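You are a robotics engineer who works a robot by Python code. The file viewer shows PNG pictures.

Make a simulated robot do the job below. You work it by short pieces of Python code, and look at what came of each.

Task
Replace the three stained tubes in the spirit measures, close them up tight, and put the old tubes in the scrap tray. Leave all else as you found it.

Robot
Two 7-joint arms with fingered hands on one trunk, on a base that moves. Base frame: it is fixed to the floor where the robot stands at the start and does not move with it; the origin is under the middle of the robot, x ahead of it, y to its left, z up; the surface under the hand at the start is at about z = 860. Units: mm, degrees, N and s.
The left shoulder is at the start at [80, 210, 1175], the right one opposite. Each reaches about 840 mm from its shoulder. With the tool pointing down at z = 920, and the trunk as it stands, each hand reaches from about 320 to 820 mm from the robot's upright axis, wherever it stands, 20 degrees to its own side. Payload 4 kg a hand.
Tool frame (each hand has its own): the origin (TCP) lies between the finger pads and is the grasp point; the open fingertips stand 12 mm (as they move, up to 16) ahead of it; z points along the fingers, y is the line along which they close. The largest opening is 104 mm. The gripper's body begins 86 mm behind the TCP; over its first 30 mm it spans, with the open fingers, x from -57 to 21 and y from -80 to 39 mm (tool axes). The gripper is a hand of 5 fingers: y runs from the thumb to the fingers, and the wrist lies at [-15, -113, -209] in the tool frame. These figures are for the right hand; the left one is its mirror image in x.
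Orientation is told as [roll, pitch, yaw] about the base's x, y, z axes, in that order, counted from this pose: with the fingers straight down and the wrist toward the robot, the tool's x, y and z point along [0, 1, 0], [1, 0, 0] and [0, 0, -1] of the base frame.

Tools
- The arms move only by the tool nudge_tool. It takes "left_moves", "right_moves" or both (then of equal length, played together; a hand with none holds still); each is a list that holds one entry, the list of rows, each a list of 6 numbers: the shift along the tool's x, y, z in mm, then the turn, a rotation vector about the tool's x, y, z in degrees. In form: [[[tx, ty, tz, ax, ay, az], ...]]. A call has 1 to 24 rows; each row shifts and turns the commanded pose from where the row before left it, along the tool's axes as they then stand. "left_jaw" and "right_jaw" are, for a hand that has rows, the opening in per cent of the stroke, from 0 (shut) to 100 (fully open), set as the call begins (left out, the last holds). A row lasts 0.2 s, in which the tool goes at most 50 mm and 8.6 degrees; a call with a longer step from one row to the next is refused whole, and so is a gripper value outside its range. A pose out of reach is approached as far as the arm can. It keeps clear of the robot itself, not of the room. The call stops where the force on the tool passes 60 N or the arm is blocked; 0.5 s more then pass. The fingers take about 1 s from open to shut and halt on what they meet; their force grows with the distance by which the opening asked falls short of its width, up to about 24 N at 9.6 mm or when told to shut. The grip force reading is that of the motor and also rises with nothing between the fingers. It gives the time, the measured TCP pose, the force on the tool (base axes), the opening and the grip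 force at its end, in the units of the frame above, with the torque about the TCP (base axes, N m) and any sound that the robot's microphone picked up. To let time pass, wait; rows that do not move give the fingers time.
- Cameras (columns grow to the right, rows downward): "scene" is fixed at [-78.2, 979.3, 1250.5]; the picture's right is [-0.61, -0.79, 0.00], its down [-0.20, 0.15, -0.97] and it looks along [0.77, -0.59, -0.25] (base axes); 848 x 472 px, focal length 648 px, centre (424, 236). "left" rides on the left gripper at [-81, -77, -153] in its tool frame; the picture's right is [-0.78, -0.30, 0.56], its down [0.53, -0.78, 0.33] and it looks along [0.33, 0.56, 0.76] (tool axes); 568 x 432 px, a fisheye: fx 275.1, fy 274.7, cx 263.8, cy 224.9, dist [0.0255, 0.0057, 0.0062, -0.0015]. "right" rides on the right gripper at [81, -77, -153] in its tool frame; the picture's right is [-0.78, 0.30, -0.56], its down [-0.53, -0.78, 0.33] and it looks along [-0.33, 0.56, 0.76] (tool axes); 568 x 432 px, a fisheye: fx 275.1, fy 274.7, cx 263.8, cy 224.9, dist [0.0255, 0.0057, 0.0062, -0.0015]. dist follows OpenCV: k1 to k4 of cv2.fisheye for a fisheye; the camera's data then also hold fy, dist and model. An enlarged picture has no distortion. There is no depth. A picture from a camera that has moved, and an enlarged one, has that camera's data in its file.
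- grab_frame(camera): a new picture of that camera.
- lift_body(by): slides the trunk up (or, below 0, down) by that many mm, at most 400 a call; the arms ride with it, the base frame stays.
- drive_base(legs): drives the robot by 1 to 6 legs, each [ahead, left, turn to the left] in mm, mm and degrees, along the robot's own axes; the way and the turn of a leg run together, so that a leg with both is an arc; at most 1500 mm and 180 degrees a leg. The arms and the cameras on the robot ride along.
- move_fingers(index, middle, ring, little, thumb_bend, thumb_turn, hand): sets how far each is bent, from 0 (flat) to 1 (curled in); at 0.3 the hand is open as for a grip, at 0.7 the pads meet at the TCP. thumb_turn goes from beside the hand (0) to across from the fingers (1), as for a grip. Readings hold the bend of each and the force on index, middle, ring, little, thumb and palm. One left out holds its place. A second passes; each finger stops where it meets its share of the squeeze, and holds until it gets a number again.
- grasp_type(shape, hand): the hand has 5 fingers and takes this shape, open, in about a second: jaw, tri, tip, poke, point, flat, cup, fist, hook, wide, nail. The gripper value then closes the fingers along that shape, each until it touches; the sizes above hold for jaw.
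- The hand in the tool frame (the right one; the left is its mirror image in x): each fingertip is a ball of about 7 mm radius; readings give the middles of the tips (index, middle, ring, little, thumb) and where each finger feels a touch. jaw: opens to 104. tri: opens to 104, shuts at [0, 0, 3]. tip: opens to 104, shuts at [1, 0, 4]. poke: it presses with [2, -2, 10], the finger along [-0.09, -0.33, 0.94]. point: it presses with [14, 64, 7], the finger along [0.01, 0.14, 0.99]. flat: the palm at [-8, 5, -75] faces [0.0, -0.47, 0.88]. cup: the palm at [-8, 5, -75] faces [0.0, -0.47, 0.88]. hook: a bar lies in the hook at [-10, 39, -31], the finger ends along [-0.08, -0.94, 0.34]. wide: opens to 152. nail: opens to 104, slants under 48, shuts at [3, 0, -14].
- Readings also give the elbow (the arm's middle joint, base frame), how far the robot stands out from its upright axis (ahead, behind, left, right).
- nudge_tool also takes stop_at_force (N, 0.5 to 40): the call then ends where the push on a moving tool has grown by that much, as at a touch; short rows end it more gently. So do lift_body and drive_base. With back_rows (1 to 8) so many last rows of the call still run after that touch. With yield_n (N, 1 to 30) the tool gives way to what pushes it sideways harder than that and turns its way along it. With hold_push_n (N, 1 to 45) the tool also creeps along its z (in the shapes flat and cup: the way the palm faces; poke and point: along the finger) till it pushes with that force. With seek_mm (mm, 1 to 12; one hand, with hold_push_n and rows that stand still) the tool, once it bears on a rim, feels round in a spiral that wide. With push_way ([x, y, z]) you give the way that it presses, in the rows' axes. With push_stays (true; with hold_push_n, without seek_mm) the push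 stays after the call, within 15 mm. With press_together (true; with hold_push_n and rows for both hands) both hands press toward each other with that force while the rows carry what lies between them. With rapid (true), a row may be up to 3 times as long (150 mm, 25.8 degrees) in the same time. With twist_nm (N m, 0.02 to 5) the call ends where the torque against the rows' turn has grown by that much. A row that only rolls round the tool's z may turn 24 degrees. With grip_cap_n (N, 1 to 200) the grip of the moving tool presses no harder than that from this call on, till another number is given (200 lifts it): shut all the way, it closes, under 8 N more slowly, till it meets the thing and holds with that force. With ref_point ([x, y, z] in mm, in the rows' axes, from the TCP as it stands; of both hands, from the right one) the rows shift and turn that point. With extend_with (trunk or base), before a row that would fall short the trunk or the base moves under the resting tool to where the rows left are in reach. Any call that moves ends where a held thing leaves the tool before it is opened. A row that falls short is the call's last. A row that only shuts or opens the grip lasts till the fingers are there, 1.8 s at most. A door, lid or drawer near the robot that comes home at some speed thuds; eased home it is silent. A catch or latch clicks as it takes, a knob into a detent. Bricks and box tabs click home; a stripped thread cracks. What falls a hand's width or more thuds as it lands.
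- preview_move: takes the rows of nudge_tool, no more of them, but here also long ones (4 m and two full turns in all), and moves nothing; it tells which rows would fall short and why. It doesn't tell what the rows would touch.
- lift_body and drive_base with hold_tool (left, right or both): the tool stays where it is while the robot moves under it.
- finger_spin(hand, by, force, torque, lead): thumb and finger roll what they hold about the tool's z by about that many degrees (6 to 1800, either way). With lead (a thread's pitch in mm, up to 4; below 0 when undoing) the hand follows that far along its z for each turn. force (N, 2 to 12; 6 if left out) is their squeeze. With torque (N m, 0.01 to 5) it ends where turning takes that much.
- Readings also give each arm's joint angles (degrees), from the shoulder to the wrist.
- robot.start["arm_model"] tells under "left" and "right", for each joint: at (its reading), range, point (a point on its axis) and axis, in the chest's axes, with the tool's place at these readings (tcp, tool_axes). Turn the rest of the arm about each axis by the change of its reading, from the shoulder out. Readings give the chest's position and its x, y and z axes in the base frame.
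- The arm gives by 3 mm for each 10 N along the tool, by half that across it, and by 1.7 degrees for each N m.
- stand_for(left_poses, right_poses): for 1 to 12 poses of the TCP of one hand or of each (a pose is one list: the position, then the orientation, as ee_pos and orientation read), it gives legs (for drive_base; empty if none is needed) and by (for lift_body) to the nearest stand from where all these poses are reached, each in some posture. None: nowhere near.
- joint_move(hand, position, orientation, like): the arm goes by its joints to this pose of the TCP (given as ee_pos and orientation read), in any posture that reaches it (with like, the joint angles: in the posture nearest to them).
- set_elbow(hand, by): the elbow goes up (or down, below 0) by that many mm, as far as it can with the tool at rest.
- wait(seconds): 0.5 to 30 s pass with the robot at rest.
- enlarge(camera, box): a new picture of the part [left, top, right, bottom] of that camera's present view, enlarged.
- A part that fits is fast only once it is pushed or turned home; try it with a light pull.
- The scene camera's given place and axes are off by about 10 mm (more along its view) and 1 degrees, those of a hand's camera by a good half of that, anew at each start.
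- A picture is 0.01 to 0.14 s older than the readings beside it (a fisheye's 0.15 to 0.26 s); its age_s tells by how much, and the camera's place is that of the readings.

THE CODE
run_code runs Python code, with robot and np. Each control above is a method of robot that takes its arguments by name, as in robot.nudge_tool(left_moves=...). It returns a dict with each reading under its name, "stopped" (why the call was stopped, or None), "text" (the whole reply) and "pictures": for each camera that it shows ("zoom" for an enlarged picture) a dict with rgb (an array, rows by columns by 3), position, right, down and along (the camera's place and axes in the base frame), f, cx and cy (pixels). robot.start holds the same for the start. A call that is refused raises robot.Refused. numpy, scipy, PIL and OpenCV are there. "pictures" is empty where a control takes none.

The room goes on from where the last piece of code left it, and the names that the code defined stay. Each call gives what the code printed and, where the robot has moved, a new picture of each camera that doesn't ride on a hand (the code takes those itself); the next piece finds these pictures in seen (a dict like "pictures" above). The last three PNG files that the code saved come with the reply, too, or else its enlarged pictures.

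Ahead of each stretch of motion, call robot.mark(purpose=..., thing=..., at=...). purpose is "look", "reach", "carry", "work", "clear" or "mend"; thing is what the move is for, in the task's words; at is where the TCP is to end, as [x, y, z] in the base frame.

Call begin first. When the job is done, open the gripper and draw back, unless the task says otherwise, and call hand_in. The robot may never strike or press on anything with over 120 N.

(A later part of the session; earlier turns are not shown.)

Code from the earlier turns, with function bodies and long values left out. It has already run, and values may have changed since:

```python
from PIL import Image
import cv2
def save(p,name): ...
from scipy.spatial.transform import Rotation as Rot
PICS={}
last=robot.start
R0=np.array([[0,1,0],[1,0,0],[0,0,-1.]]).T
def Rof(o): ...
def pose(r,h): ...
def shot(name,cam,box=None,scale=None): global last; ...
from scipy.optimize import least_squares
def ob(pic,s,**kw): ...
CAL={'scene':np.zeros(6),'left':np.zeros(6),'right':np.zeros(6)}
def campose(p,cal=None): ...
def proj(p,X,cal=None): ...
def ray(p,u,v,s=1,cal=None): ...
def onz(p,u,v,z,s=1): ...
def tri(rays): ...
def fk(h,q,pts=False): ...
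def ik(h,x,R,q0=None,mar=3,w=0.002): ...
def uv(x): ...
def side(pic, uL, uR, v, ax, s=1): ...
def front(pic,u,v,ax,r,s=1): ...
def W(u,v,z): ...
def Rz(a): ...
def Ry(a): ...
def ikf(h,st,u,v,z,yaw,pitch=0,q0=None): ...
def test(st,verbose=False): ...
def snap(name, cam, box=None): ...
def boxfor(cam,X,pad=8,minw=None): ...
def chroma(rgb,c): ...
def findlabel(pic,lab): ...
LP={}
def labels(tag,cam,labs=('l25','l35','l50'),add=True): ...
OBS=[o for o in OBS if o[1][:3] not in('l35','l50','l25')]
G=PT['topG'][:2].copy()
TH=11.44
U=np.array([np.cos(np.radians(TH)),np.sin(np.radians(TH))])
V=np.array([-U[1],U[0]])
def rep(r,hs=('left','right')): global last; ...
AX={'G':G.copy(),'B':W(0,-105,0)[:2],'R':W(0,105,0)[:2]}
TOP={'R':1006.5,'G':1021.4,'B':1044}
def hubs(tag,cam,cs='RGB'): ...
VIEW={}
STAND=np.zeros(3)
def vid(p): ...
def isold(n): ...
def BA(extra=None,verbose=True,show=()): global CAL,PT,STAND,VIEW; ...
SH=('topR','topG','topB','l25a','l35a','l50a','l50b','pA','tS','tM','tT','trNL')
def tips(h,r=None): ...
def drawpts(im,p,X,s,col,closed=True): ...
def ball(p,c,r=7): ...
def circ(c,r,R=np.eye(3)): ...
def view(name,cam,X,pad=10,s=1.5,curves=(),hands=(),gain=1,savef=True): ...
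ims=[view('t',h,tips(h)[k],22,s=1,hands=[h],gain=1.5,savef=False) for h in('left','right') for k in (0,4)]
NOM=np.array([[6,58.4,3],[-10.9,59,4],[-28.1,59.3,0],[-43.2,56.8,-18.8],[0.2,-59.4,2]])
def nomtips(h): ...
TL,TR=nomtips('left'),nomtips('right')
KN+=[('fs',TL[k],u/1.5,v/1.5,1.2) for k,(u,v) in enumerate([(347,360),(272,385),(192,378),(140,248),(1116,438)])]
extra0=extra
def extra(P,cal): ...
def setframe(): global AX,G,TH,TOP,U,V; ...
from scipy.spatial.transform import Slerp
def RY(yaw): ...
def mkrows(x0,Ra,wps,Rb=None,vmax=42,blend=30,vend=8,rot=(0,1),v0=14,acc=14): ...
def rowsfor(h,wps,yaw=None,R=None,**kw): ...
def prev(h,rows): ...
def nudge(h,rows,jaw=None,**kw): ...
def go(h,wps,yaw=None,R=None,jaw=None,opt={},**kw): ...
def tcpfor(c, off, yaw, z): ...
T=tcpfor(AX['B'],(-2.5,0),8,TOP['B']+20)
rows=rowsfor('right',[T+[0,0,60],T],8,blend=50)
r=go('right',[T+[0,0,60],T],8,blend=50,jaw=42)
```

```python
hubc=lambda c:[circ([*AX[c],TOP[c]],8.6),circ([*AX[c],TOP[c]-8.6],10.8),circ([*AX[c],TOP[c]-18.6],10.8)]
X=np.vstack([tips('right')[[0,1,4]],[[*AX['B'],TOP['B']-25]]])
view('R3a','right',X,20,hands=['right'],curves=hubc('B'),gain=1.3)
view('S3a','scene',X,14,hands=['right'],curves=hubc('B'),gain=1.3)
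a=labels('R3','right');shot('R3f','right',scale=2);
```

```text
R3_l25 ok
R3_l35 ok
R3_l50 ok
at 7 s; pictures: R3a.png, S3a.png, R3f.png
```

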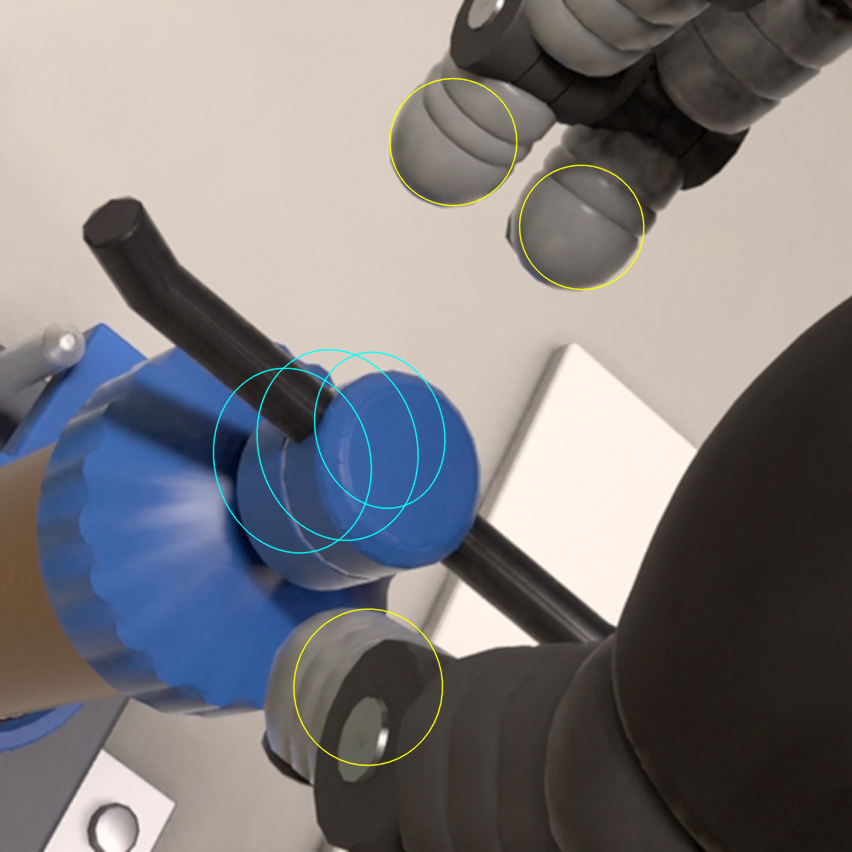

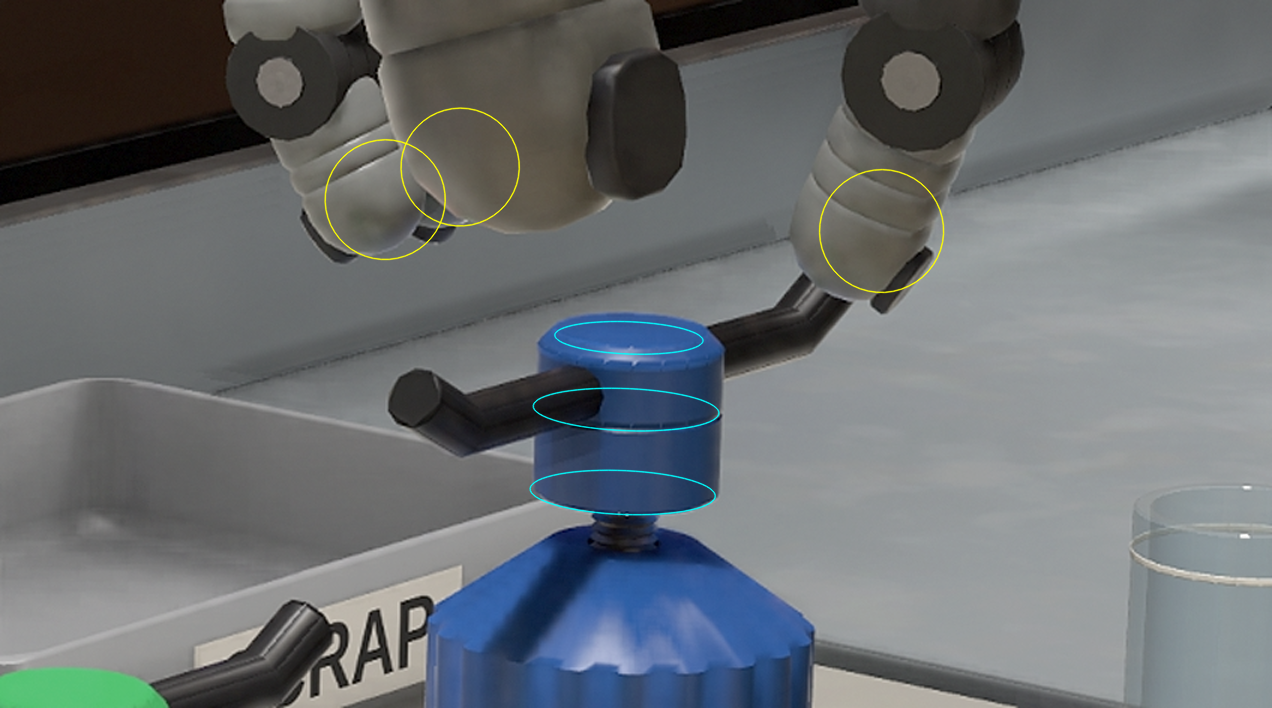

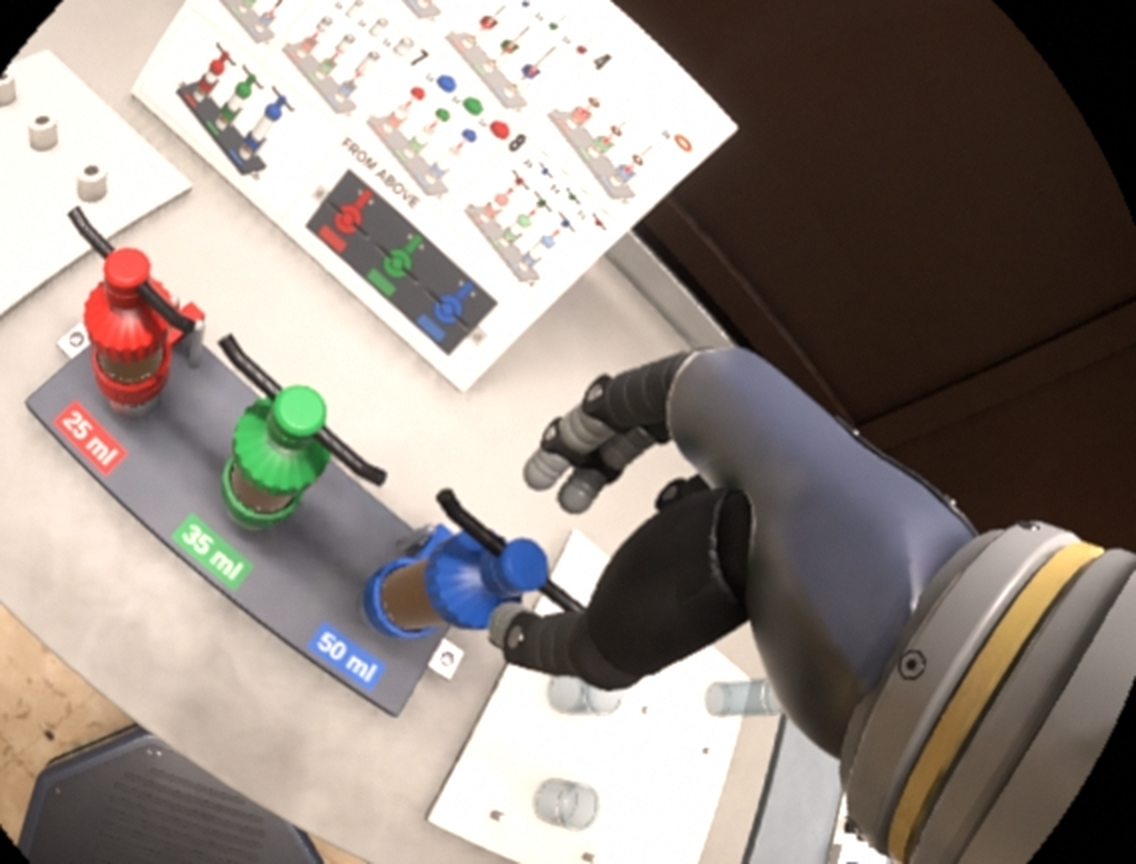

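```python
ob('R3a',1.5,topB=(407,468))
# known tool points: (pic, hand, toolpose, tool point, u, v, sigma, view picture)
KT=[]
for pic,X,u,v,s in KN:
    h=PICS[pic]['cam'] if pic!='fs' else 'left';vp={'left':'fl0','right':'fr0'}[h];x,R=PICS[vp]['tool']
    KT.append((pic,vp,R.T@(X-x),u,v,s if np.linalg.norm((R.T@(X-x))[1]+59.4)>1 else 2.0))
tp=np.array([[9.2,29,4.1],[-9.2,29,3.9],[0,-29.5,3]])
KT+=[('R3a','R3a',tp[0],453/1.5,143/1.5,.4),('R3a','R3a',tp[1],575/1.5,228/1.5,.4),('S3a','R3a',tp[0],366/1.5,196/1.5,.6),('S3a','R3a',tp[2],853/1.5,238/1.5,1.2)]
BIAS={'left':np.zeros(3),'right':np.zeros(3)}
def BA(verbose=True,show=SH):
    global CAL,PT,VIEW,STAND,BIAS
    names=sorted({o[1] for o in OBS});names=[n for n in names if sum(o[1]==n for o in OBS)>1]
    obs=[o for o in OBS if o[1] in names];Z={k:np.zeros(6) for k in CAL}
    views=sorted({vid(PICS[o[0]]) for o in obs}-{None});nv=len(views);n0=27+6*nv
    X0=np.array([PT[n] if n in PT else tri([ray(o[0],o[2],o[3]) for o in obs if o[1]==n]) for n in names])
    al=[(o[0],o[2],o[3]) for o in obs]+[(k[0],k[3],k[4]) for k in KT];m=len(obs)
    O0=np.array([campose(PICS[o[0]],Z)[0] for o in al]);RR=np.array([campose(PICS[o[0]],Z)[1] for o in al])
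    DL=np.array([R.T@ray(*o,cal=Z)[1] for o,R in zip(al,RR)])
    ci=np.array([['scene','left','right'].index(PICS[o[0]]['cam']) for o in al]);pi=np.array([names.index(o[1]) for o in obs])
    vi=np.array([views.index(vid(PICS[o[0]])) if c else nv for o,c in zip(al,ci)])
    T=np.array([PICS[o[0]]['tool'][0] if c else np.zeros(3) for o,c in zip(al,ci)])
    kv=np.array([views.index(vid(PICS[k[1]])) for k in KT]);kT=np.array([PICS[k[1]]['tool'][0] for k in KT]);kX=np.array([PICS[k[1]]['tool'][1]@k[2] for k in KT])
    old=np.array([isold(o[0]) for o in al]);vh=np.array([int(v[0]=='right') for v in views])
    sg=np.array([0.15 if o[1][:3] in('l25','l35','l50') else 1.2 if o[1][:2] in('tr','pA','pB','pC','pD','fN','fF') else 0.35 if o[1][:3]=='top' else .5 for o in obs]+[k[5] for k in KT])
    def res(x,det=False):
        C=x[:18].reshape(3,6);st=x[18:21];Bi=x[21:27].reshape(2,3);Vw=np.vstack([x[27:n0].reshape(-1,6),np.zeros(6)]);X=x[n0:].reshape(-1,3)
        o=O0+np.einsum('nij,nj->ni',RR,C[ci,:3]);d=np.einsum('nij,nj->ni',RR,Rot.from_rotvec(np.radians(C[ci,3:])).apply(DL))
        rv=Rot.from_rotvec(np.radians(Vw[vi,3:]));o=T+rv.apply(o-T)+Vw[vi,:3];d=rv.apply(d)
        Rs=Rz(st[2]);o[old]=o[old]@Rs.T+[st[0],st[1],0];d[old]=d[old]@Rs.T
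        XK=kT+Vw[kv,:3]+Rot.from_rotvec(np.radians(Vw[kv,3:])).apply(kX)
        e=np.cross(np.vstack([X[pi],XK])-o,d)
        if det:return np.linalg.norm(e,axis=1)
        dv=Vw[:-1].copy();dv[:,:3]-=Bi[vh]
        pri=[C[0]/[7,7,12,.7,.7,.7],C[1]/[4,4,8,.45,.45,.45],C[2]/[4,4,8,.45,.45,.45],st/[3,3,.3],Bi.ravel()/2.5,(dv/[1.2,1.2,1.2,.25,.25,.25]).ravel()]
        return np.concatenate([(e/sg[:,None]).ravel()]+pri+[np.array(extra0(dict(zip(names,X)),None))])
    v0=np.concatenate([VIEW.get(v,np.zeros(6)) for v in views])
    s=least_squares(res,np.concatenate([CAL['scene'],CAL['left'],CAL['right'],STAND,BIAS['left'],BIAS['right'],v0,X0.ravel()]),loss='soft_l1',f_scale=2.5,max_nfev=40)
    x=s.x;CAL={'scene':x[:6],'left':x[6:12],'right':x[12:18]};STAND=x[18:21];BIAS={'left':x[21:24],'right':x[24:27]}
    VIEW=dict(zip(views,x[27:n0].reshape(-1,6)));PT=dict(zip(names,x[n0:].reshape(-1,3)))
    e=res(x,True);sd=np.sqrt(np.diag(np.linalg.inv(s.jac.T@s.jac)))
    if verbose:
        print('rms',np.sqrt(np.mean(e[:m]**2)),[(o[0],o[1],round(float(v),1)) for o,v,g in zip(obs,e,sg) if v>2*g],'tips',e[m:])
        for i,k in enumerate(CAL):print(k,np.round(CAL[k],2).tolist(),np.round(sd[6*i:6*i+6],2).tolist())
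        print('stand',np.round(STAND,2).tolist(),BIAS)
        for k in VIEW:print(k[0],np.array(k[1:]),np.round(VIEW[k],2).tolist())
        for i,n in enumerate(names):
            if n in show:print(n,PT[n],sd[n0+3*i:n0+3+3*i])
BA()
```

```text
rms 0.43296756754619775 [('R0a', 'p1', 1.3), ('L0d', 'p1', 1.3)] tips [0.5 0.3 0.4 2.4 0.4 0.5 0.7 0.6 0.3 0.5 1.  0.6 1.2 0.1 0.4 0.6 0.5]
scene [-0.47, 2.29, 9.96, 0.8, -0.19, -0.86] [3.05, 2.24, 3.68, 0.11, 0.21, 0.14]
left [-6.84, 1.16, 9.55, 0.07, 0.35, 0.14] [0.8, 0.88, 1.32, 0.21, 0.18, 0.2]
right [-5.07, 1.83, -7.51, 0.46, -0.14, -0.17] [0.74, 0.81, 1.22, 0.2, 0.18, 0.19]
stand [1.93, 1.41, 0.11] {'left': array([ 0.8,  0.3, -0.4]), 'right': array([-1.1, -0.1,  0.8])}
left [ 275.9  586.5 1311.4] [1.05, 0.51, -0.4, 0.12, 0.06, -0.13]
left [ 291.5  329.6 1232.6] [0.83, 0.18, -0.47, -0.2, 0.09, -0.0]
left [ 292.2  329.8 1312.5] [0.82, 0.18, -0.5, -0.06, 0.01, -0.04]
right [ 416.7  106.4 1412.1] [-0.79, -0.3, 0.9, -0.02, -0.11, -0.07]
right [ 417.1  105.5 1332.9] [-1.16, 0.47, 0.91, -0.14, 0.16, 0.08]
right [ 469.   403.7 1217.2] [-0.7, 2.21, -0.14, 0.0, -0.06, 0.07]
right [ 487.8  443.9 1411.5] [-2.23, -3.58, 1.78, 0.26, -0.07, 0.07]
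l25a [474.2 568.5 874.8] [2.1 2.  2.3]
l35a [495.2 466.2 874.8] [2.1 2.  2.3]
l50a [516.2 363.7 874.8] [2.2 2.1 2.3]
l50b [526.2 314.9 874.8] [2.3 2.2 2.3]
pA [490.  224.5 869.5] [2.5 2.5 2.4]
tM [629.4 200.7 923. ] [2.6 2.6 2.3]
tS [558.4 154.  908.6] [2.6 2.7 2.3]
tT [739.2  48.9 945.4] [3.2 3.2 2.3]
topB [ 571.   349.5 1044.3] [2.2 2.2 2. ]
topG [ 549.9  452.2 1021.5] [2.1 2.1 2. ]
topR [ 528.8  554.6 1006.7] [2. 2. 2.]
trNL [924.3 157.4 895.5] [3.8 3.4 2.8]
at 7 s; pictures: none, as the robot has not moved
```

```python
Z6={k:np.zeros(6) for k in CAL}
MOUNT={}
for h,n in (('left','L0a'),('right','R0a')):
    o,Rc=campose(PICS[n],Z6);x,R=pose(robot.start,h);MOUNT[h]=(R.T@(o-x),R.T@Rc);print(np.round(MOUNT[h][0],2).tolist(),np.round(MOUNT[h][1].T,4).tolist())
mp=(MOUNT['left'][0]*[-1,1,1]+MOUNT['right'][0])/2
def toolof(p):
    o,Rc=campose(p,Z6);t,Rm=MOUNT[p['cam']];R=Rc@Rm.T;return o-R@t,R
def ori(R):return Rot.from_matrix(R@R0.T).as_euler('xyz',degrees=True)
for n in ('L1_l25','R1_l50','L2','R2','L2_l25','R2_l25','fl0','fr0','R3a'):
    p=PICS[n];x,R=toolof(p);print(n,x,np.round(ori(R),2).tolist(),p['tool'][0],np.round(ori(p['tool'][1]),2).tolist())
for k in ('robot x, y, heading','chest position','chest axes','left_ee_pos','left_orientation'):print(k,last[k])
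def fkworld(h,r):
    x,R=fk(h,r[h+'_joint angles']);C=np.array(r['chest axes']).T;return np.array(r['chest position'])+C@x,C@R
for h in('left','right'):
    x,R=fkworld(h,last);print(h,x,ori(R),last[h+'_ee_pos'],last[h+'_orientation'])
```

```text
[-82.3, -76.3, -152.1] [[-0.7763, -0.2971, 0.556], [0.535, -0.777, 0.3318], [0.3334, 0.555, 0.7621]]
[80.93, -76.07, -154.21] [[-0.7766, 0.2953, -0.5565], [-0.5343, -0.7768, 0.3334], [-0.3339, 0.5563, 0.761]]
L1_l25 [ 368.2  411.8 1160.1] [-0.13, 0.1, 0.03] [ 368.3  411.1 1159.4] [-0.1, 0.0, 0.0]
R1_l50 [ 492.2   24.9 1257.9] [-0.21, 0.23, 0.03] [ 492.9   24.2 1257.8] [-0.2, 0.1, 0.0]
L2 [ 307.1  693.6 1158.8] [-0.24, 0.09, 26.75] [ 305.5  694.5 1159.7] [-0.2, 0.3, 26.7]
R2 [ 591.8  404.7 1257.4] [-0.3, 0.27, 26.67] [ 591.   404.8 1258.6] [-0.3, 0.2, 26.7]
L2_l25 [ 307.1  693.6 1158.8] [-0.24, 0.09, 26.75] [ 305.5  694.5 1159.7] [-0.2, 0.3, 26.7]
R2_l25 [ 591.8  404.7 1257.4] [-0.3, 0.27, 26.67] [ 591.   404.8 1258.6] [-0.3, 0.2, 26.7]
fl0 [ 307.1  693.6 1158.8] [-0.24, 0.09, 26.75] [ 305.5  694.5 1159.7] [-0.2, 0.3, 26.7]
fr0 [ 591.8  404.7 1257.4] [-0.3, 0.27, 26.67] [ 591.   404.8 1258.6] [-0.3, 0.2, 26.7]
R3a [ 568.2  353.2 1063.2] [-0.27, 0.14, 20.2] [ 568.6  353.1 1064.5] [-0.2, 0.3, 20.2]
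robot x, y, heading [160.9, 158.2, 26.5]
chest position [162.9, 160.8, 1252.9]
chest axes [[0.8933, 0.4494, -0.0017], [-0.4494, 0.8933, -0.0018], [0.0007, 0.0024, 1.0]]
left_ee_pos [305.6, 692.9, 1159.3]
left_orientation [-0.1, 0.2, 26.7]
left [ 304.9  688.2 1160.6] [-0.1  0.1 26.7] [305.6, 692.9, 1159.3] [-0.1, 0.2, 26.7]
right [ 568.4  349.7 1064.3] [-0.1  0.  20.3] [568.6, 353.1, 1064.5] [-0.2, 0.3, 20.2]
at 7 s; pictures: none, as the robot has not moved
```

```python
def orth(M):
    a,_,b=np.linalg.svd(M);return a@b
Rm=orth(np.array([[-0.7765,0.2962,-0.5563],[-0.5347,-0.7769,0.3326],[-0.3337,0.5557,0.7615]]).T)
MOUNT['right']=(np.array([81.,-77,-153]),Rm)
Fm=np.diag([-1,1,1.]);MOUNT['left']=(np.array([-81.,-77,-153]),Fm@Rm@Fm)
for p in PICS.values():
    if p['cam']!='scene':p['tool']=toolof(p)
def snap(name,cam,box=None):
    if box is None:
        r=robot.grab_frame(camera=cam); p=dict(r['pictures'][cam])
    else:
        r=robot.enlarge(camera=cam,box=[int(round(b)) for b in box]); p=dict(r['pictures']['zoom'])
    p['cam']=cam
    if cam!='scene': p['tool']=toolof(p)
    PICS[name]=p;return p
def shot(name,cam,box=None,scale=None,gain=1):
    p=snap(name,cam,box);im=Image.fromarray((255*(p['rgb']/255.)**(1/gain)).astype(np.uint8))
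    if scale: im=im.resize((int(im.width*scale),int(im.height*scale)),Image.LANCZOS)
    im.save(name+'.png');return p
BA()
```

```text
rms 0.433816495442812 [('R0a', 'p1', 1.3), ('L0d', 'p1', 1.3)] tips [0.5 0.4 0.4 2.4 0.1 0.2 0.8 0.8 0.3 0.5 0.9 0.6 1.2 0.4 0.2 0.5 0.4]
scene [-1.11, 2.89, 12.13, 0.82, -0.17, -0.83] [3.06, 2.24, 3.71, 0.11, 0.21, 0.14]
left [-4.28, -0.8, 10.99, 0.12, 0.35, 0.14] [0.79, 0.88, 1.32, 0.21, 0.18, 0.2]
right [-4.86, 1.15, -6.92, 0.48, -0.08, -0.16] [0.74, 0.81, 1.22, 0.2, 0.18, 0.19]
stand [2.04, 2.25, 0.09] {'left': array([0.4, 1.3, 0.4]), 'right': array([-0.8, -1.1,  0.1])}
left [ 275.9  586.5 1311.4] [0.29, 1.41, 0.43, 0.11, 0.08, -0.14]
left [ 291.5  329.6 1232.6] [0.56, 1.35, 0.44, -0.18, 0.09, 0.01]
left [ 292.2  329.8 1312.5] [0.45, 1.33, 0.37, -0.04, -0.01, -0.02]
right [ 416.7  106.4 1412.1] [-0.54, -1.38, 0.19, -0.02, -0.08, -0.06]
right [ 417.1  105.5 1332.9] [-0.93, -0.7, 0.12, -0.14, 0.18, 0.08]
right [ 469.   403.7 1217.2] [-0.14, 1.19, -0.91, -0.0, -0.05, 0.06]
right [ 487.8  443.9 1411.5] [-1.78, -4.73, 0.96, 0.26, -0.06, 0.07]
l25a [476.  567.7 874.1] [2.1 2.  2.3]
l35a [497.  465.4 874.1] [2.1 2.1 2.3]
l50a [517.9 362.9 874.1] [2.2 2.2 2.3]
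l50b [527.9 314.1 874.1] [2.3 2.3 2.3]
pA [491.6 223.8 868.8] [2.5 2.6 2.4]
tM [631.  199.9 922.3] [2.6 2.7 2.3]
tS [559.9 153.2 907.8] [2.6 2.7 2.3]
tT [740.7  48.  944.7] [3.1 3.2 2.3]
topB [ 572.5  348.7 1043.5] [2.2 2.2 2. ]
topG [ 551.5  451.3 1020.8] [2.1 2.1 2. ]
topR [ 530.4  553.8 1006. ] [2. 2. 2.]
trNL [925.8 156.4 894.9] [3.8 3.4 2.8]
at 7 s; pictures: none, as the robot has not moved
```

```python
setframe();print(G,TH,TOP)
CMD={};BW={'left':np.zeros(3),'right':np.zeros(3)}
def corrected(p,v):
    q=dict(p);x,R=p['tool'];Rv=Rot.from_rotvec(np.radians(v[3:])).as_matrix()
    q['position']=x+Rv@(np.array(p['position'])-x)+v[:3]
    for k in('right','down','along'):q[k]=Rv@np.array(p[k])
    q['tool']=(x+v[:3],Rv@R);return q
CUR={}
_n=[0]
def locate(h,extra_obs=(),setcmd=True,labs=('l25','l35','l50')):
    _n[0]+=1;tag=f'{h[0].upper()}v{_n[0]}';O=list(extra_obs);used=[]
    for lab in labs:
        b=boxfor(h,np.array([LP[lab+k] for k in 'abcd']))
        if b is None:continue
        n=f'{tag}_{lab}';snap(n,h,b)
        try:q=findlabel(n,lab)
        except Exception as e:q=None
        if q is not None:
            O+=[(n,LP[lab+k],x[0],x[1],.15) for k,x in zip('abcd',q)];used.append(lab)
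    p=snap(tag,h);x,R=p['tool']
    if not O:print('no labels');return None
    rs=[ray(o[0],o[2],o[3]) for o in O];oo=np.array([r[0] for r in rs]);dd=np.array([r[1] for r in rs]);X=np.array([o[1] for o in O]);sg=np.array([o[4] for o in O])
    def res(v):
        rv=Rot.from_rotvec(np.radians(v[3:]))
        return np.r_[(np.cross(X-(x+rv.apply(oo-x)+v[:3]),rv.apply(dd))/sg[:,None]).ravel(),(v[:3]-BW[h])/2.5,v[3:]/.18]
    s=least_squares(res,np.zeros(6),loss='soft_l1',f_scale=2);v=s.x;sd=np.sqrt(np.diag(np.linalg.inv(s.jac.T@s.jac)))
    xt,Rt=corrected(p,v)['tool'];CUR[h]=(vid(p),v)
    print('locate',h,used,'rms',round(float(np.sqrt(np.mean(res(v)[:-6]**2))*.15),2),'corr',np.round(v,2).tolist(),'sd',np.round(sd[:3],2).tolist(),'true',xt,'uv',uv(xt),'ori',ori(Rt),'' if h not in CMD else f'minus cmd {xt-CMD[h][0]}')
    BW[h]=xt-(x+pose(last,h)[0])/2
    if setcmd:CMD[h]=(xt,Rt)
    return xt,Rt
def applyrows(P,rows):
    x,R=P
    for r in rows:
        x=x+R@np.array(r[:3]);R=R@Rot.from_rotvec(np.radians(r[3:])).as_matrix()
    return x,R
def meas(h):
    x,R=pose(last,h);return x+BW[h],R
def rowsfor(h,wps,yaw=None,R=None,**kw):
    x,Ra=CMD[h];Rb=R if R is not None else (None if yaw is None else RY(yaw))
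    return mkrows(x,Ra,wps,Rb,**kw)
def after(h,rows,r,free):
    if r['stopped'] or not free:CMD[h]=meas(h)
    else:CMD[h]=applyrows(CMD[h],rows)
    print('   cmd',CMD[h][0],'meas-cmd',meas(h)[0]-CMD[h][0])
def nudge(h,rows,jaw=None,**kw):
    a={h+'_moves':[rows]}
    if jaw is not None:a[h+'_jaw']=float(jaw)
    r=rep(robot.nudge_tool(**a,**kw),(h,));after(h,rows,r,not any(k in kw for k in('hold_push_n','yield_n')));return r
STILL=[[0,0,0,0,0,0]]
CMD['left']=(pose(last,'left')[0]+[0.3,1.4,0.4],pose(last,'left')[1])
locate('right',[('R3a',PT['topB'],407/1.5,468/1.5,.3)])
T=np.array([*AX['B'],TOP['B']-6])
r=go('right',[T+[0,0,14],T],8,blend=8,v0=8,acc=6,vend=5)
xt,Rt=locate('right',setcmd=False);print('hub in tool',Rt.T@(PT['topB']-xt))
def tview(name,cam,X,pad,s=1.5,curves=(),gain=1.3,hands=(),savef=True):
    b=boxfor(cam,np.array(X),pad)
    if b is None:print('out of view',name);return None
    p=snap(name,cam,b)
    if cam in CUR and CUR[cam][0]==vid(p):p=corrected(p,CUR[cam][1])
    im=cv2.resize((255*(p['rgb']/255.)**(1/gain)).astype(np.uint8),None,fx=s,fy=s,interpolation=cv2.INTER_CUBIC)
    for h in hands:
        if h in CUR and CUR[h][0]==vid(snap('_',h)):x,R=corrected(PICS['_'],CUR[h][1])['tool']
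        else:x,R=CMD[h]
        for c in np.array(last[h+'_fingertips'])[[0,1,4]]:drawpts(im,p,ball(p,x+R@c),s,(255,255,0))
    for c in curves:drawpts(im,p,c,s,(0,255,255))
    if savef:Image.fromarray(im).save(name+'.png')
    return im
X=np.vstack([tips('right')[[0,1,4]],[[*AX['B'],TOP['B']-25]]])
tview('R4a','right',X,20,hands=['right'],curves=hubc('B'));tview('S4a','scene',X,14,hands=['right'],curves=hubc('B'));
```

```text
[551.5 451.3] 11.596733085697792 {'R': np.float64(1005.9629542437832), 'G': np.float64(1020.7753827913454), 'B': np.float64(1043.5452770392737)}
locate right ['l25', 'l35', 'l50'] rms 0.02 corr [0.01, 1.5, -0.85, -0.08, 0.0, 0.05] sd [0.39, 0.29, 0.29] true [ 569.3  355.  1063.6] uv [ -2.  -97.9] ori [-0.3  0.1 20.2] 
t 8.4 stopped: None
right [ 570.6  347.4 1035.9] uv [  -2.2 -105.6] ori [0.3, 0.1, 19.3] F [-0.3, -0.4, -0.4] M [0.0, -0.01, -0.01] gap 44.8 ff [0.0, 0.1, 0.0, 0.0, 0.1, 0.0] q [-79.3, 50.7, 56.2, 108.6, -55.7, -90.6, 2.7]
  > right joints allow a turn about the tool's z of: [160.0, -70.0]
   cmd [ 572.5  348.7 1037.5] meas-cmd [-1.6  0.4 -2.5]
locate right ['l25', 'l35', 'l50'] rms 0.02 corr [0.17, 2.06, 0.9, -0.06, 0.0, 0.08] sd [0.5, 0.32, 0.31] true [ 571.6  348.8 1038.6] uv [  -0.9 -104.5] ori [ 0.3  0.1 19.3] minus cmd [-0.9  0.1  1.1]
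hub in tool [-0.3  0.8 -5. ]
at 8 s; pictures: scene, R4a.png, S4a.png
```

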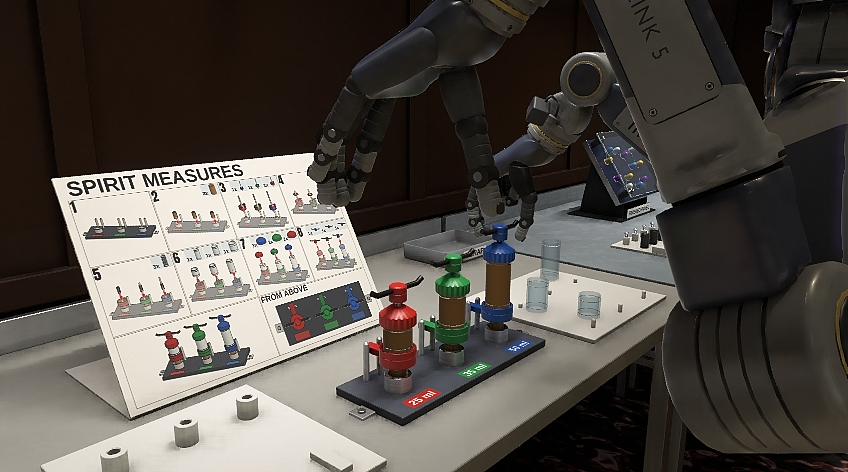

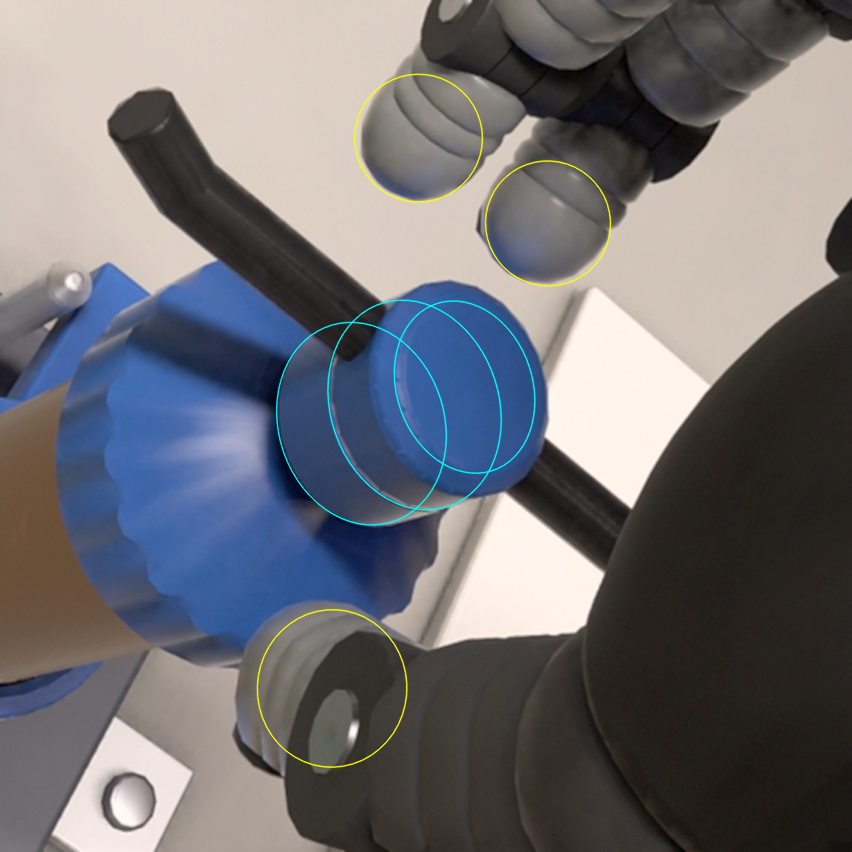

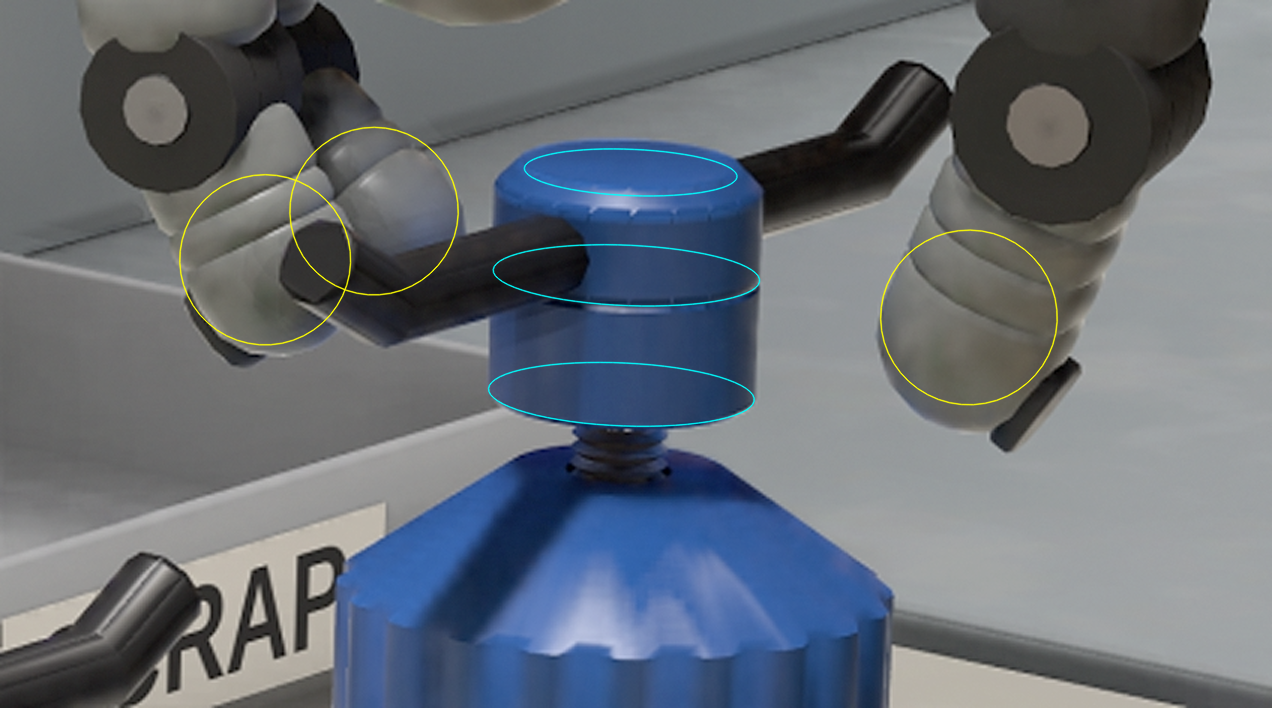

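```python
BOX={'B':[465,215,535,345],'G':[417,240,487,370],'R':[365,270,435,400]}
def shiftz(n0,n1,X,w=40,hh=25):
    # image shift of the patch round world point X between two equal scene zooms -> mm (lateral, up)
    a,b=PICS[n0],PICS[n1];u,v=np.round(proj(a,np.array(X))).astype(int);m=45
    A=a['rgb'][max(v-hh,0):v+hh,u-w:u+w];v0=max(v-hh-m,0);B_=b['rgb'][v0:v+hh+m,u-w-m:u+w+m]
    k=4;A=cv2.resize(A,None,fx=k,fy=k,interpolation=cv2.INTER_CUBIC);B_=cv2.resize(B_,None,fx=k,fy=k,interpolation=cv2.INTER_CUBIC)
    s=cv2.matchTemplate(B_,A,cv2.TM_CCOEFF_NORMED);_,q,_,l=cv2.minMaxLoc(s)
    du=l[0]/k-m;dv=l[1]/k+v0-max(v-hh,0)
    pz=np.linalg.norm(proj(a,np.array(X)+[0,0,1])-proj(a,np.array(X)))
    return round(du/pz,2),round(-dv/pz,2),round(q,2)
def rises(c,n0):
    snap('_now','scene',BOX[c]);a=AX[c]
    print('  shift (side, up, score): hub',shiftz(n0,'_now',[*a,TOP[c]-17],18,12),'cap',shiftz(n0,'_now',[*a,TOP[c]-44]),'body',shiftz(n0,'_now',[*a,914]))
for c in 'RGB':snap('ref'+c,'scene',BOX[c])
robot.mark(purpose='work',thing='push bar of the 50 ml measure',at=(T+[0,0,25]).tolist())
r=nudge('right',STILL,jaw=0);print(r['right_fingertips'],r['right_finger_force']);rises('B','refB')
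r=nudge('right',[[0,0,-1,0,0,0]]*3+STILL*2);rises('B','refB')
Image.fromarray(PICS['_now']['rgb']).resize((1272,708)).save('a.png')
```

```text
t 10.1 stopped: None
right [ 570.8  347.3 1036.2] uv [  -2.  -105.7] ori [0.4, 0.1, 19.2] F [0.4, -0.3, 0.7] M [-0.01, -0.02, 0.04] gap 15.1 ff [0.8, 0.1, 0.0, 0.1, 0.9, 0.1] q [-79.3, 50.7, 56.2, 108.6, -55.8, -90.6, 2.7]
  > right joints allow a turn about the tool's z of: [160.0, -70.0]
   cmd [ 572.5  348.7 1037.5] meas-cmd [-1.1  0.3  0.5]
[[9.1, 9.8, 3.6], [-9.2, 13.0, 2.9], [-24.6, -6.8, -55.8], [-36.8, -8.1, -62.6], [-0.1, -20.5, 3.0]] 15.0
  shift (side, up, score): hub (np.float64(4.8), np.float64(-0.5), 0.76) cap (np.float64(4.26), np.float64(-0.61), 0.96) body (np.float64(3.28), np.float64(-0.42), 0.93)
t 11.5 stopped: None
right [ 573.1  345.8 1038.9] uv [  -0.1 -107.7] ori [0.3, 0.1, 19.3] F [-0.8, -0.8, -1.3] M [0.02, -0.02, 0.03] gap 12.9 ff [5.7, 8.9, 0.0, 0.1, 14.2, 0.1] q [-79.0, 51.0, 56.0, 108.7, -55.9, -90.9, 2.3]
  > right joints allow a turn about the tool's z of: [160.0, -170.0]
   cmd [ 572.5  348.7 1040.5] meas-cmd [ 1.2 -1.2  0.2]
  shift (side, up, score): hub (np.float64(2.8), np.float64(2.7), 0.73) cap (np.float64(1.52), np.float64(2.84), 0.97) body (np.float64(1.38), np.float64(2.54), 0.94)
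at 12 s; pictures: scene, a.png
```

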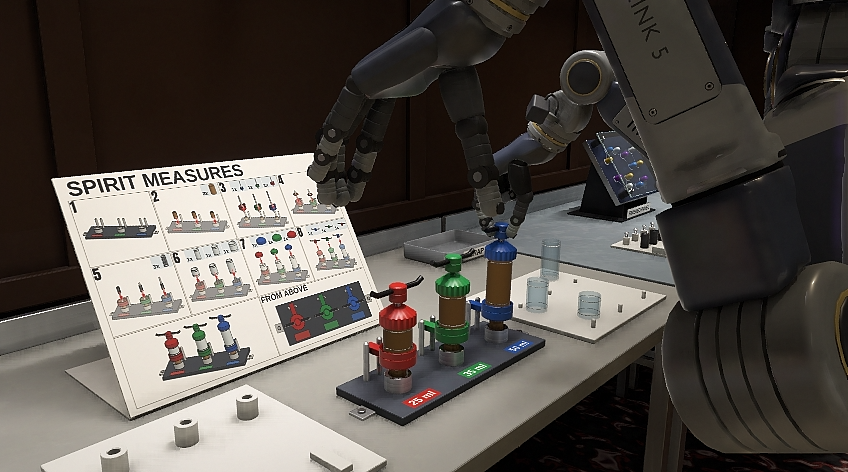

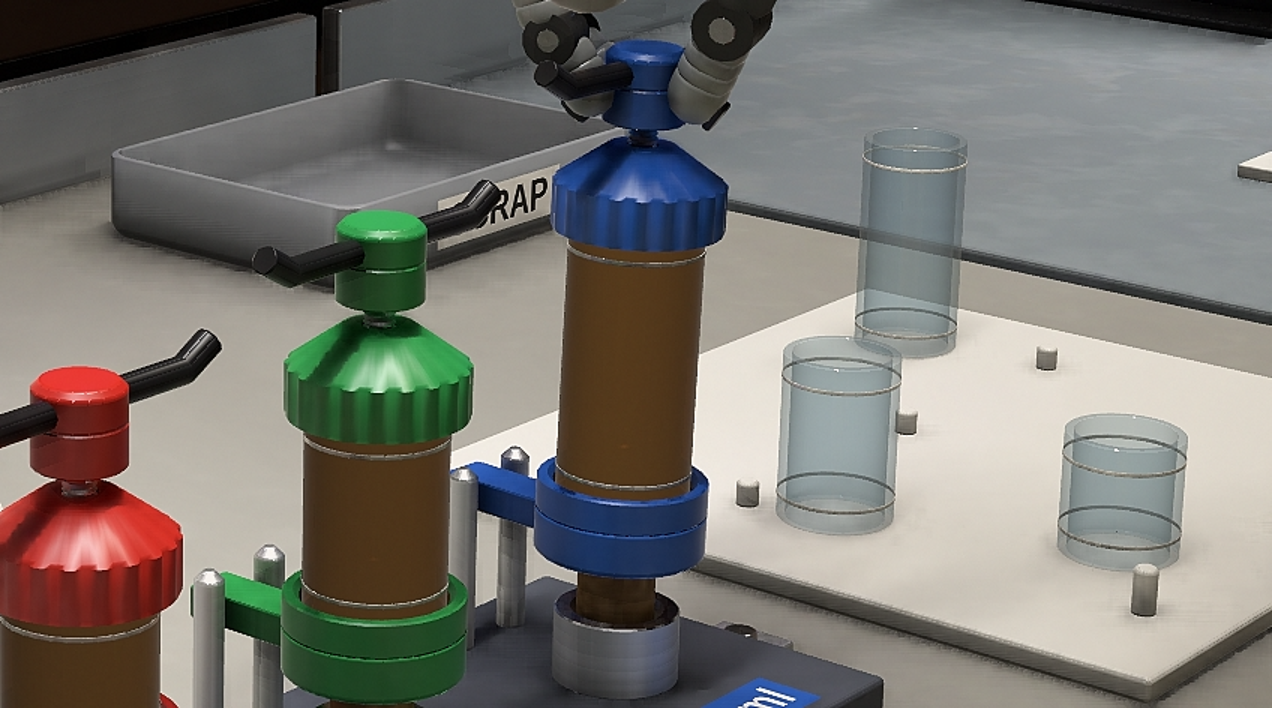

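```python
def RS(hd,p):
    hd_,p_=np.radians(hd+TH),np.radians(p)
    z=np.array([np.cos(p_)*np.cos(hd_),np.cos(p_)*np.sin(hd_),-np.sin(p_)]);y=np.array([-np.sin(hd_),np.cos(hd_),0]);return np.array([np.cross(y,z),y,z]).T
def ikw(h,x,R,q0=None):
    C=orth(np.array(last['chest axes']).T);c=np.array(last['chest position'])
    q,e=ik(h,C.T@(x-c),C.T@R,last[h+'_joint angles'] if q0 is None else q0)
    P=fk(h,q,True)[2]@C.T+c;return q,e,P
def handsph(h,gap):
    t=gap/2+7;S=[]
    def cap(a,b,r):
        for f in np.linspace(0,1,5):S.append([*(np.array(a)+f*(np.array(b)-np.array(a))),r])
    k=min(t*0.62+25,63)
    for x in(9,-9):cap([x,t,4],[x,k,-30],8);cap([x,k,-30],[x*1.3,30,-80],11)
    cap([0,-t,3],[0,-min(t*.6+20,58),-25],9);cap([0,-min(t*.6+20,58),-25],[5,-45,-85],14)
    cap([-27,-7,-55],[-30,28,-50],10);cap([-40,-8,-60],[-46,25,-60],10)
    for x in(-40,-17,5):cap([x,22,-85],[x,-60,-115],18)
    S+=[[-15,-70,-150,48],[-15,-113,-209,55],[81,-77,-153,30],[50,-80,-165,28]]
    S=np.array(S,float)
    if h=='left':S[:,0]*=-1
    return S
def obstacles(skip=()):
    O=[]
    for c in 'RGB':
        if c in skip:continue
        O.append((c,[*AX[c],875],[*AX[c],TOP[c]-45],23));O.append((c+'stem',[*AX[c],TOP[c]-30],[*AX[c],TOP[c]-10],11 if BAR[c] else 4))
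        if BAR[c]:O.append((c+'bar',[*(AX[c]+43*V),TOP[c]-2],[*(AX[c]-43*V),TOP[c]-2],6))
    for c in 'RGB':
        for s in(-11,11):O.append((c+'pin',[*(AX[c]+45*U+s*V),875],[*(AX[c]+45*U+s*V),921],4))
    for k in TUBES:O.append((k,[*PT[k][:2],869],PT[k]-[0,0,10],20))
    return O
BAR={c:True for c in 'RGB'};TUBES=['tS','tM','tT']
def clear(h,rows,gap,skip=(),P=None,other=True):
    P=P or CMD[h];S=handsph(h,gap);best={}
    o='left' if h=='right' else 'right';So=handsph(o,40);Xo=CMD[o][0]+So[:,:3]@CMD[o][1].T
    for r in rows:
        for f in(.5,.5):
            P=applyrows(P,[np.array(r)*f]);X=P[0]+S[:,:3]@P[1].T
            for n,a,b,rad in obstacles(skip):
                a,b=np.array(a),np.array(b);t=np.clip((X-a)@(b-a)/((b-a)@(b-a)),0,1)
                best[n]=min(best.get(n,1e9),(np.linalg.norm(X-a-t[:,None]*(b-a),axis=1)-rad-S[:,3]).min())
            best['bench']=min(best.get('bench',1e9),(X[:,2]-S[:,3]-875).min())
            if other:best['hand']=min(best.get('hand',1e9),(np.linalg.norm(X[:,None]-Xo[None],axis=2)-S[:,3:4]-So[:,3]).min())
    print('clear',{k:int(v) for k,v in best.items() if v<45})
print('right elbow',last['right_elbow'],uv(np.array(last['right_elbow'])))
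for c in 'BGR':
  for hd,p in((-30,15),(-35,25)):
    q,e,P=ikw('left',np.array([*AX[c],946]),RS(hd,p));print(c,hd,p,q,round(e,1),'elbow',uv(P[3]),P[3][2].round(),'wrist',uv(P[5]),P[5][2].round())
Rl=RS(-30,18);T=np.array([*AX['B'],948])-Rl[:,2]*3
rows=rowsfor('left',[W(-135,40,1010),T-Rl[:,2]*75,T],R=Rl,rot=(0,.72),blend=[80,40],vend=8);print(len(rows));clear('left',rows,58);prev('left',rows);
```

```text
right elbow [250.8, 220.0, 1058.2] [-341.1 -166.1]
B -30 15 [ 46.9 -40.  -53.3 102.7  56.8  -1.   -7.9] 0.0 elbow [-526.9 -156.6] 1031.0 wrist [-235.1 -100. ] 986.0
B -35 25 [  70.    21.6 -129.1  108.6  -46.2  -56.6  144.8] 0.0 elbow [-423.1  137.5] 979.0 wrist [-225.6  -85.3] 1021.0
G -30 15 [ 69.7 -42.5 -44.6 107.1  60.5 -32.3 -16.6] 0.0 elbow [-451.2 -196.7] 1041.0 wrist [-235.     4.8] 986.0
G -35 25 [ 67.1 -36.4 -49.4 112.1  33.1 -36.    7.6] 0.0 elbow [-458.7 -170.4] 1019.0 wrist [-225.5   19.5] 1021.0
R -30 15 [ 79.  -25.  -45.3 104.   59.1 -42.7  -2. ] 0.0 elbow [-422.2 -126.1] 987.0 wrist [-235.1  109.4] 986.0
R -35 25 [ 72.6 -16.6 -46.4 107.8  43.1 -46.3  14.2] 0.0 elbow [-436.5  -84.1] 970.0 wrist [-225.6  124.1] 1021.0
18
clear {'G': 7, 'Gstem': 19, 'Gbar': 21, 'B': 2, 'Bstem': 38, 'Bbar': 44, 'Bpin': 27}
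preview: left hand would fall short: row 8, 14 (row 8: the arm would meet the other arm; short by 4.0 mm and 1.0 degrees; another posture of the arm reaches the last pose; with extend_with the robot looks for a place from which the rows are in reach)
left fingertips at the last pose, as now bent (base frame): [[592.0, 400.0, 955.0], [589.0, 402.0, 938.0], [580.0, 406.0, 923.0], [558.0, 410.0, 915.0], [553.
at 12 s; pictures: scene
```

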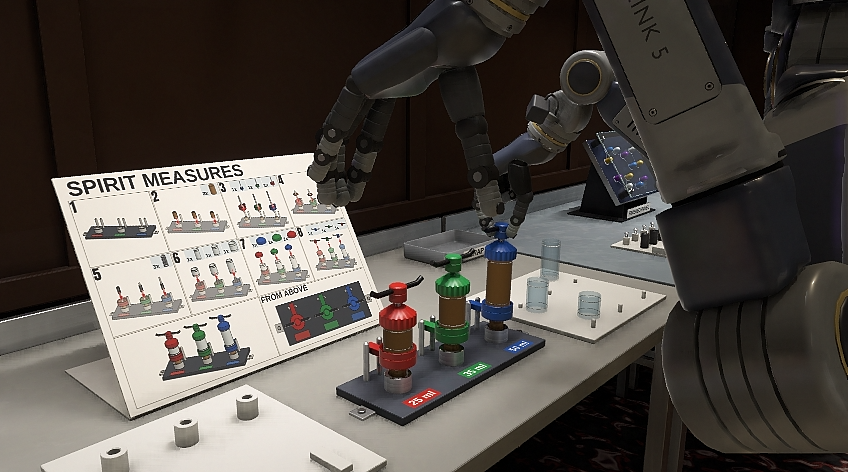

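```python
for hd,p,z,wp,ro in((-30,18,948,W(-150,120,1000),.6),(-35,10,945,W(-150,120,990),.6),(-35,20,945,W(-140,120,1000),.6),(-35,30,945,W(-140,100,1000),.6),(-33,20,945,W(-120,100,1000),.7),(-33,5,950,W(-120,100,980),.7)):
    Rl=RS(hd,p);T=np.array([*AX['B'],z])-Rl[:,2]*3
    rows=rowsfor('left',[wp,T-Rl[:,2]*75,T],R=Rl,rot=(0,ro),blend=[80,40],vend=8);print(hd,p,len(rows));clear('left',rows,55)
    r=robot.preview_move(left_moves=[rows]);print('   ',r['text'].split('\n')[0])
print(r.keys());print(r['text'])
```

```text
-30 18 20
clear {'G': 9, 'Gstem': 21, 'Gbar': 23, 'B': 1, 'Bstem': 38, 'Bpin': 26}
    left hand would fall short: row 9, 16 (row 9: the arm would meet the other arm; short by 23.0 mm and 6.0 degrees; another posture of the arm reaches the last pose; with extend_with the robot looks for a place from which the rows are in reach)
-35 10 21
clear {'G': 4, 'Gstem': 20, 'Gbar': 32, 'B': 1, 'Bstem': 42, 'Bpin': 20, 'bench': 32}
    left hand would fall short: row 10 (row 10: the arm would meet the other arm; short by 27.0 mm and 8.0 degrees; another posture of the arm reaches the last pose; with extend_with the robot looks for a place from which the rows are in reach)
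-35 20 20
clear {'G': 4, 'Gstem': 16, 'Gbar': 22, 'B': 1, 'Bstem': 39, 'Bpin': 22}
    left hand would fall short: row 9, 17 (row 9: the arm would meet the other arm; short by 7.0 mm and 2.0 degrees; another posture of the arm reaches the last pose; with extend_with the robot looks for a place from which the rows are in reach)
-35 30 18
clear {'G': 3, 'Gstem': 14, 'Gbar': 10, 'B': 0, 'Bstem': 36, 'Bbar': 34, 'Bpin': 23, 'hand': 25}
    left hand would fall short: row 9 (row 9: the arm would meet the other arm; short by 33.0 mm and 8.0 degrees; another posture of the arm reaches the last pose; with extend_with the robot looks for a place from which the rows are in reach)
-33 20 17
clear {'G': 5, 'Gstem': 17, 'Gbar': 21, 'B': 0, 'Bstem': 39, 'Bbar': 44, 'Bpin': 23}
    left hand would fall short: row 8, 14 (row 8: the arm would meet the other arm; short by 8.0 mm and 2.0 degrees; another posture of the arm reaches the last pose; with extend_with the robot looks for a place from which the rows are in reach)
-33 5 20
clear {'G': 6, 'Gstem': 22, 'Gbar': 30, 'B': 1, 'Bstem': 38, 'Bpin': 25, 'bench': 32}
    left hand would fall short: row 10 (row 10: the arm would meet the other arm; short by 29.0 mm and 7.0 degrees; another posture of the arm reaches the last pose; with extend_with the robot looks for a place from which the rows are in reach)
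dict_keys(['stopped', 'text', 'left hand would fall short', 'left fingertips at the last pose, as now bent (base frame)', 'pictures'])
left hand would fall short: row 10 (row 10: the arm would meet the other arm; short by 29.0 mm and 7.0 degrees; another posture of the arm reaches the last pose; with extend_with the robot looks for a place from which the rows are in reach)
left fingertips at the last pose, as now bent (base frame): [[594.0, 399.0, 957.0], [594.0, 400.0, 940.0], [589.0, 403.0, 924.0], [569.0, 408.0, 910.0], [550.0, 291.0, 951.0]]
at 12 s; pictures: scene
```

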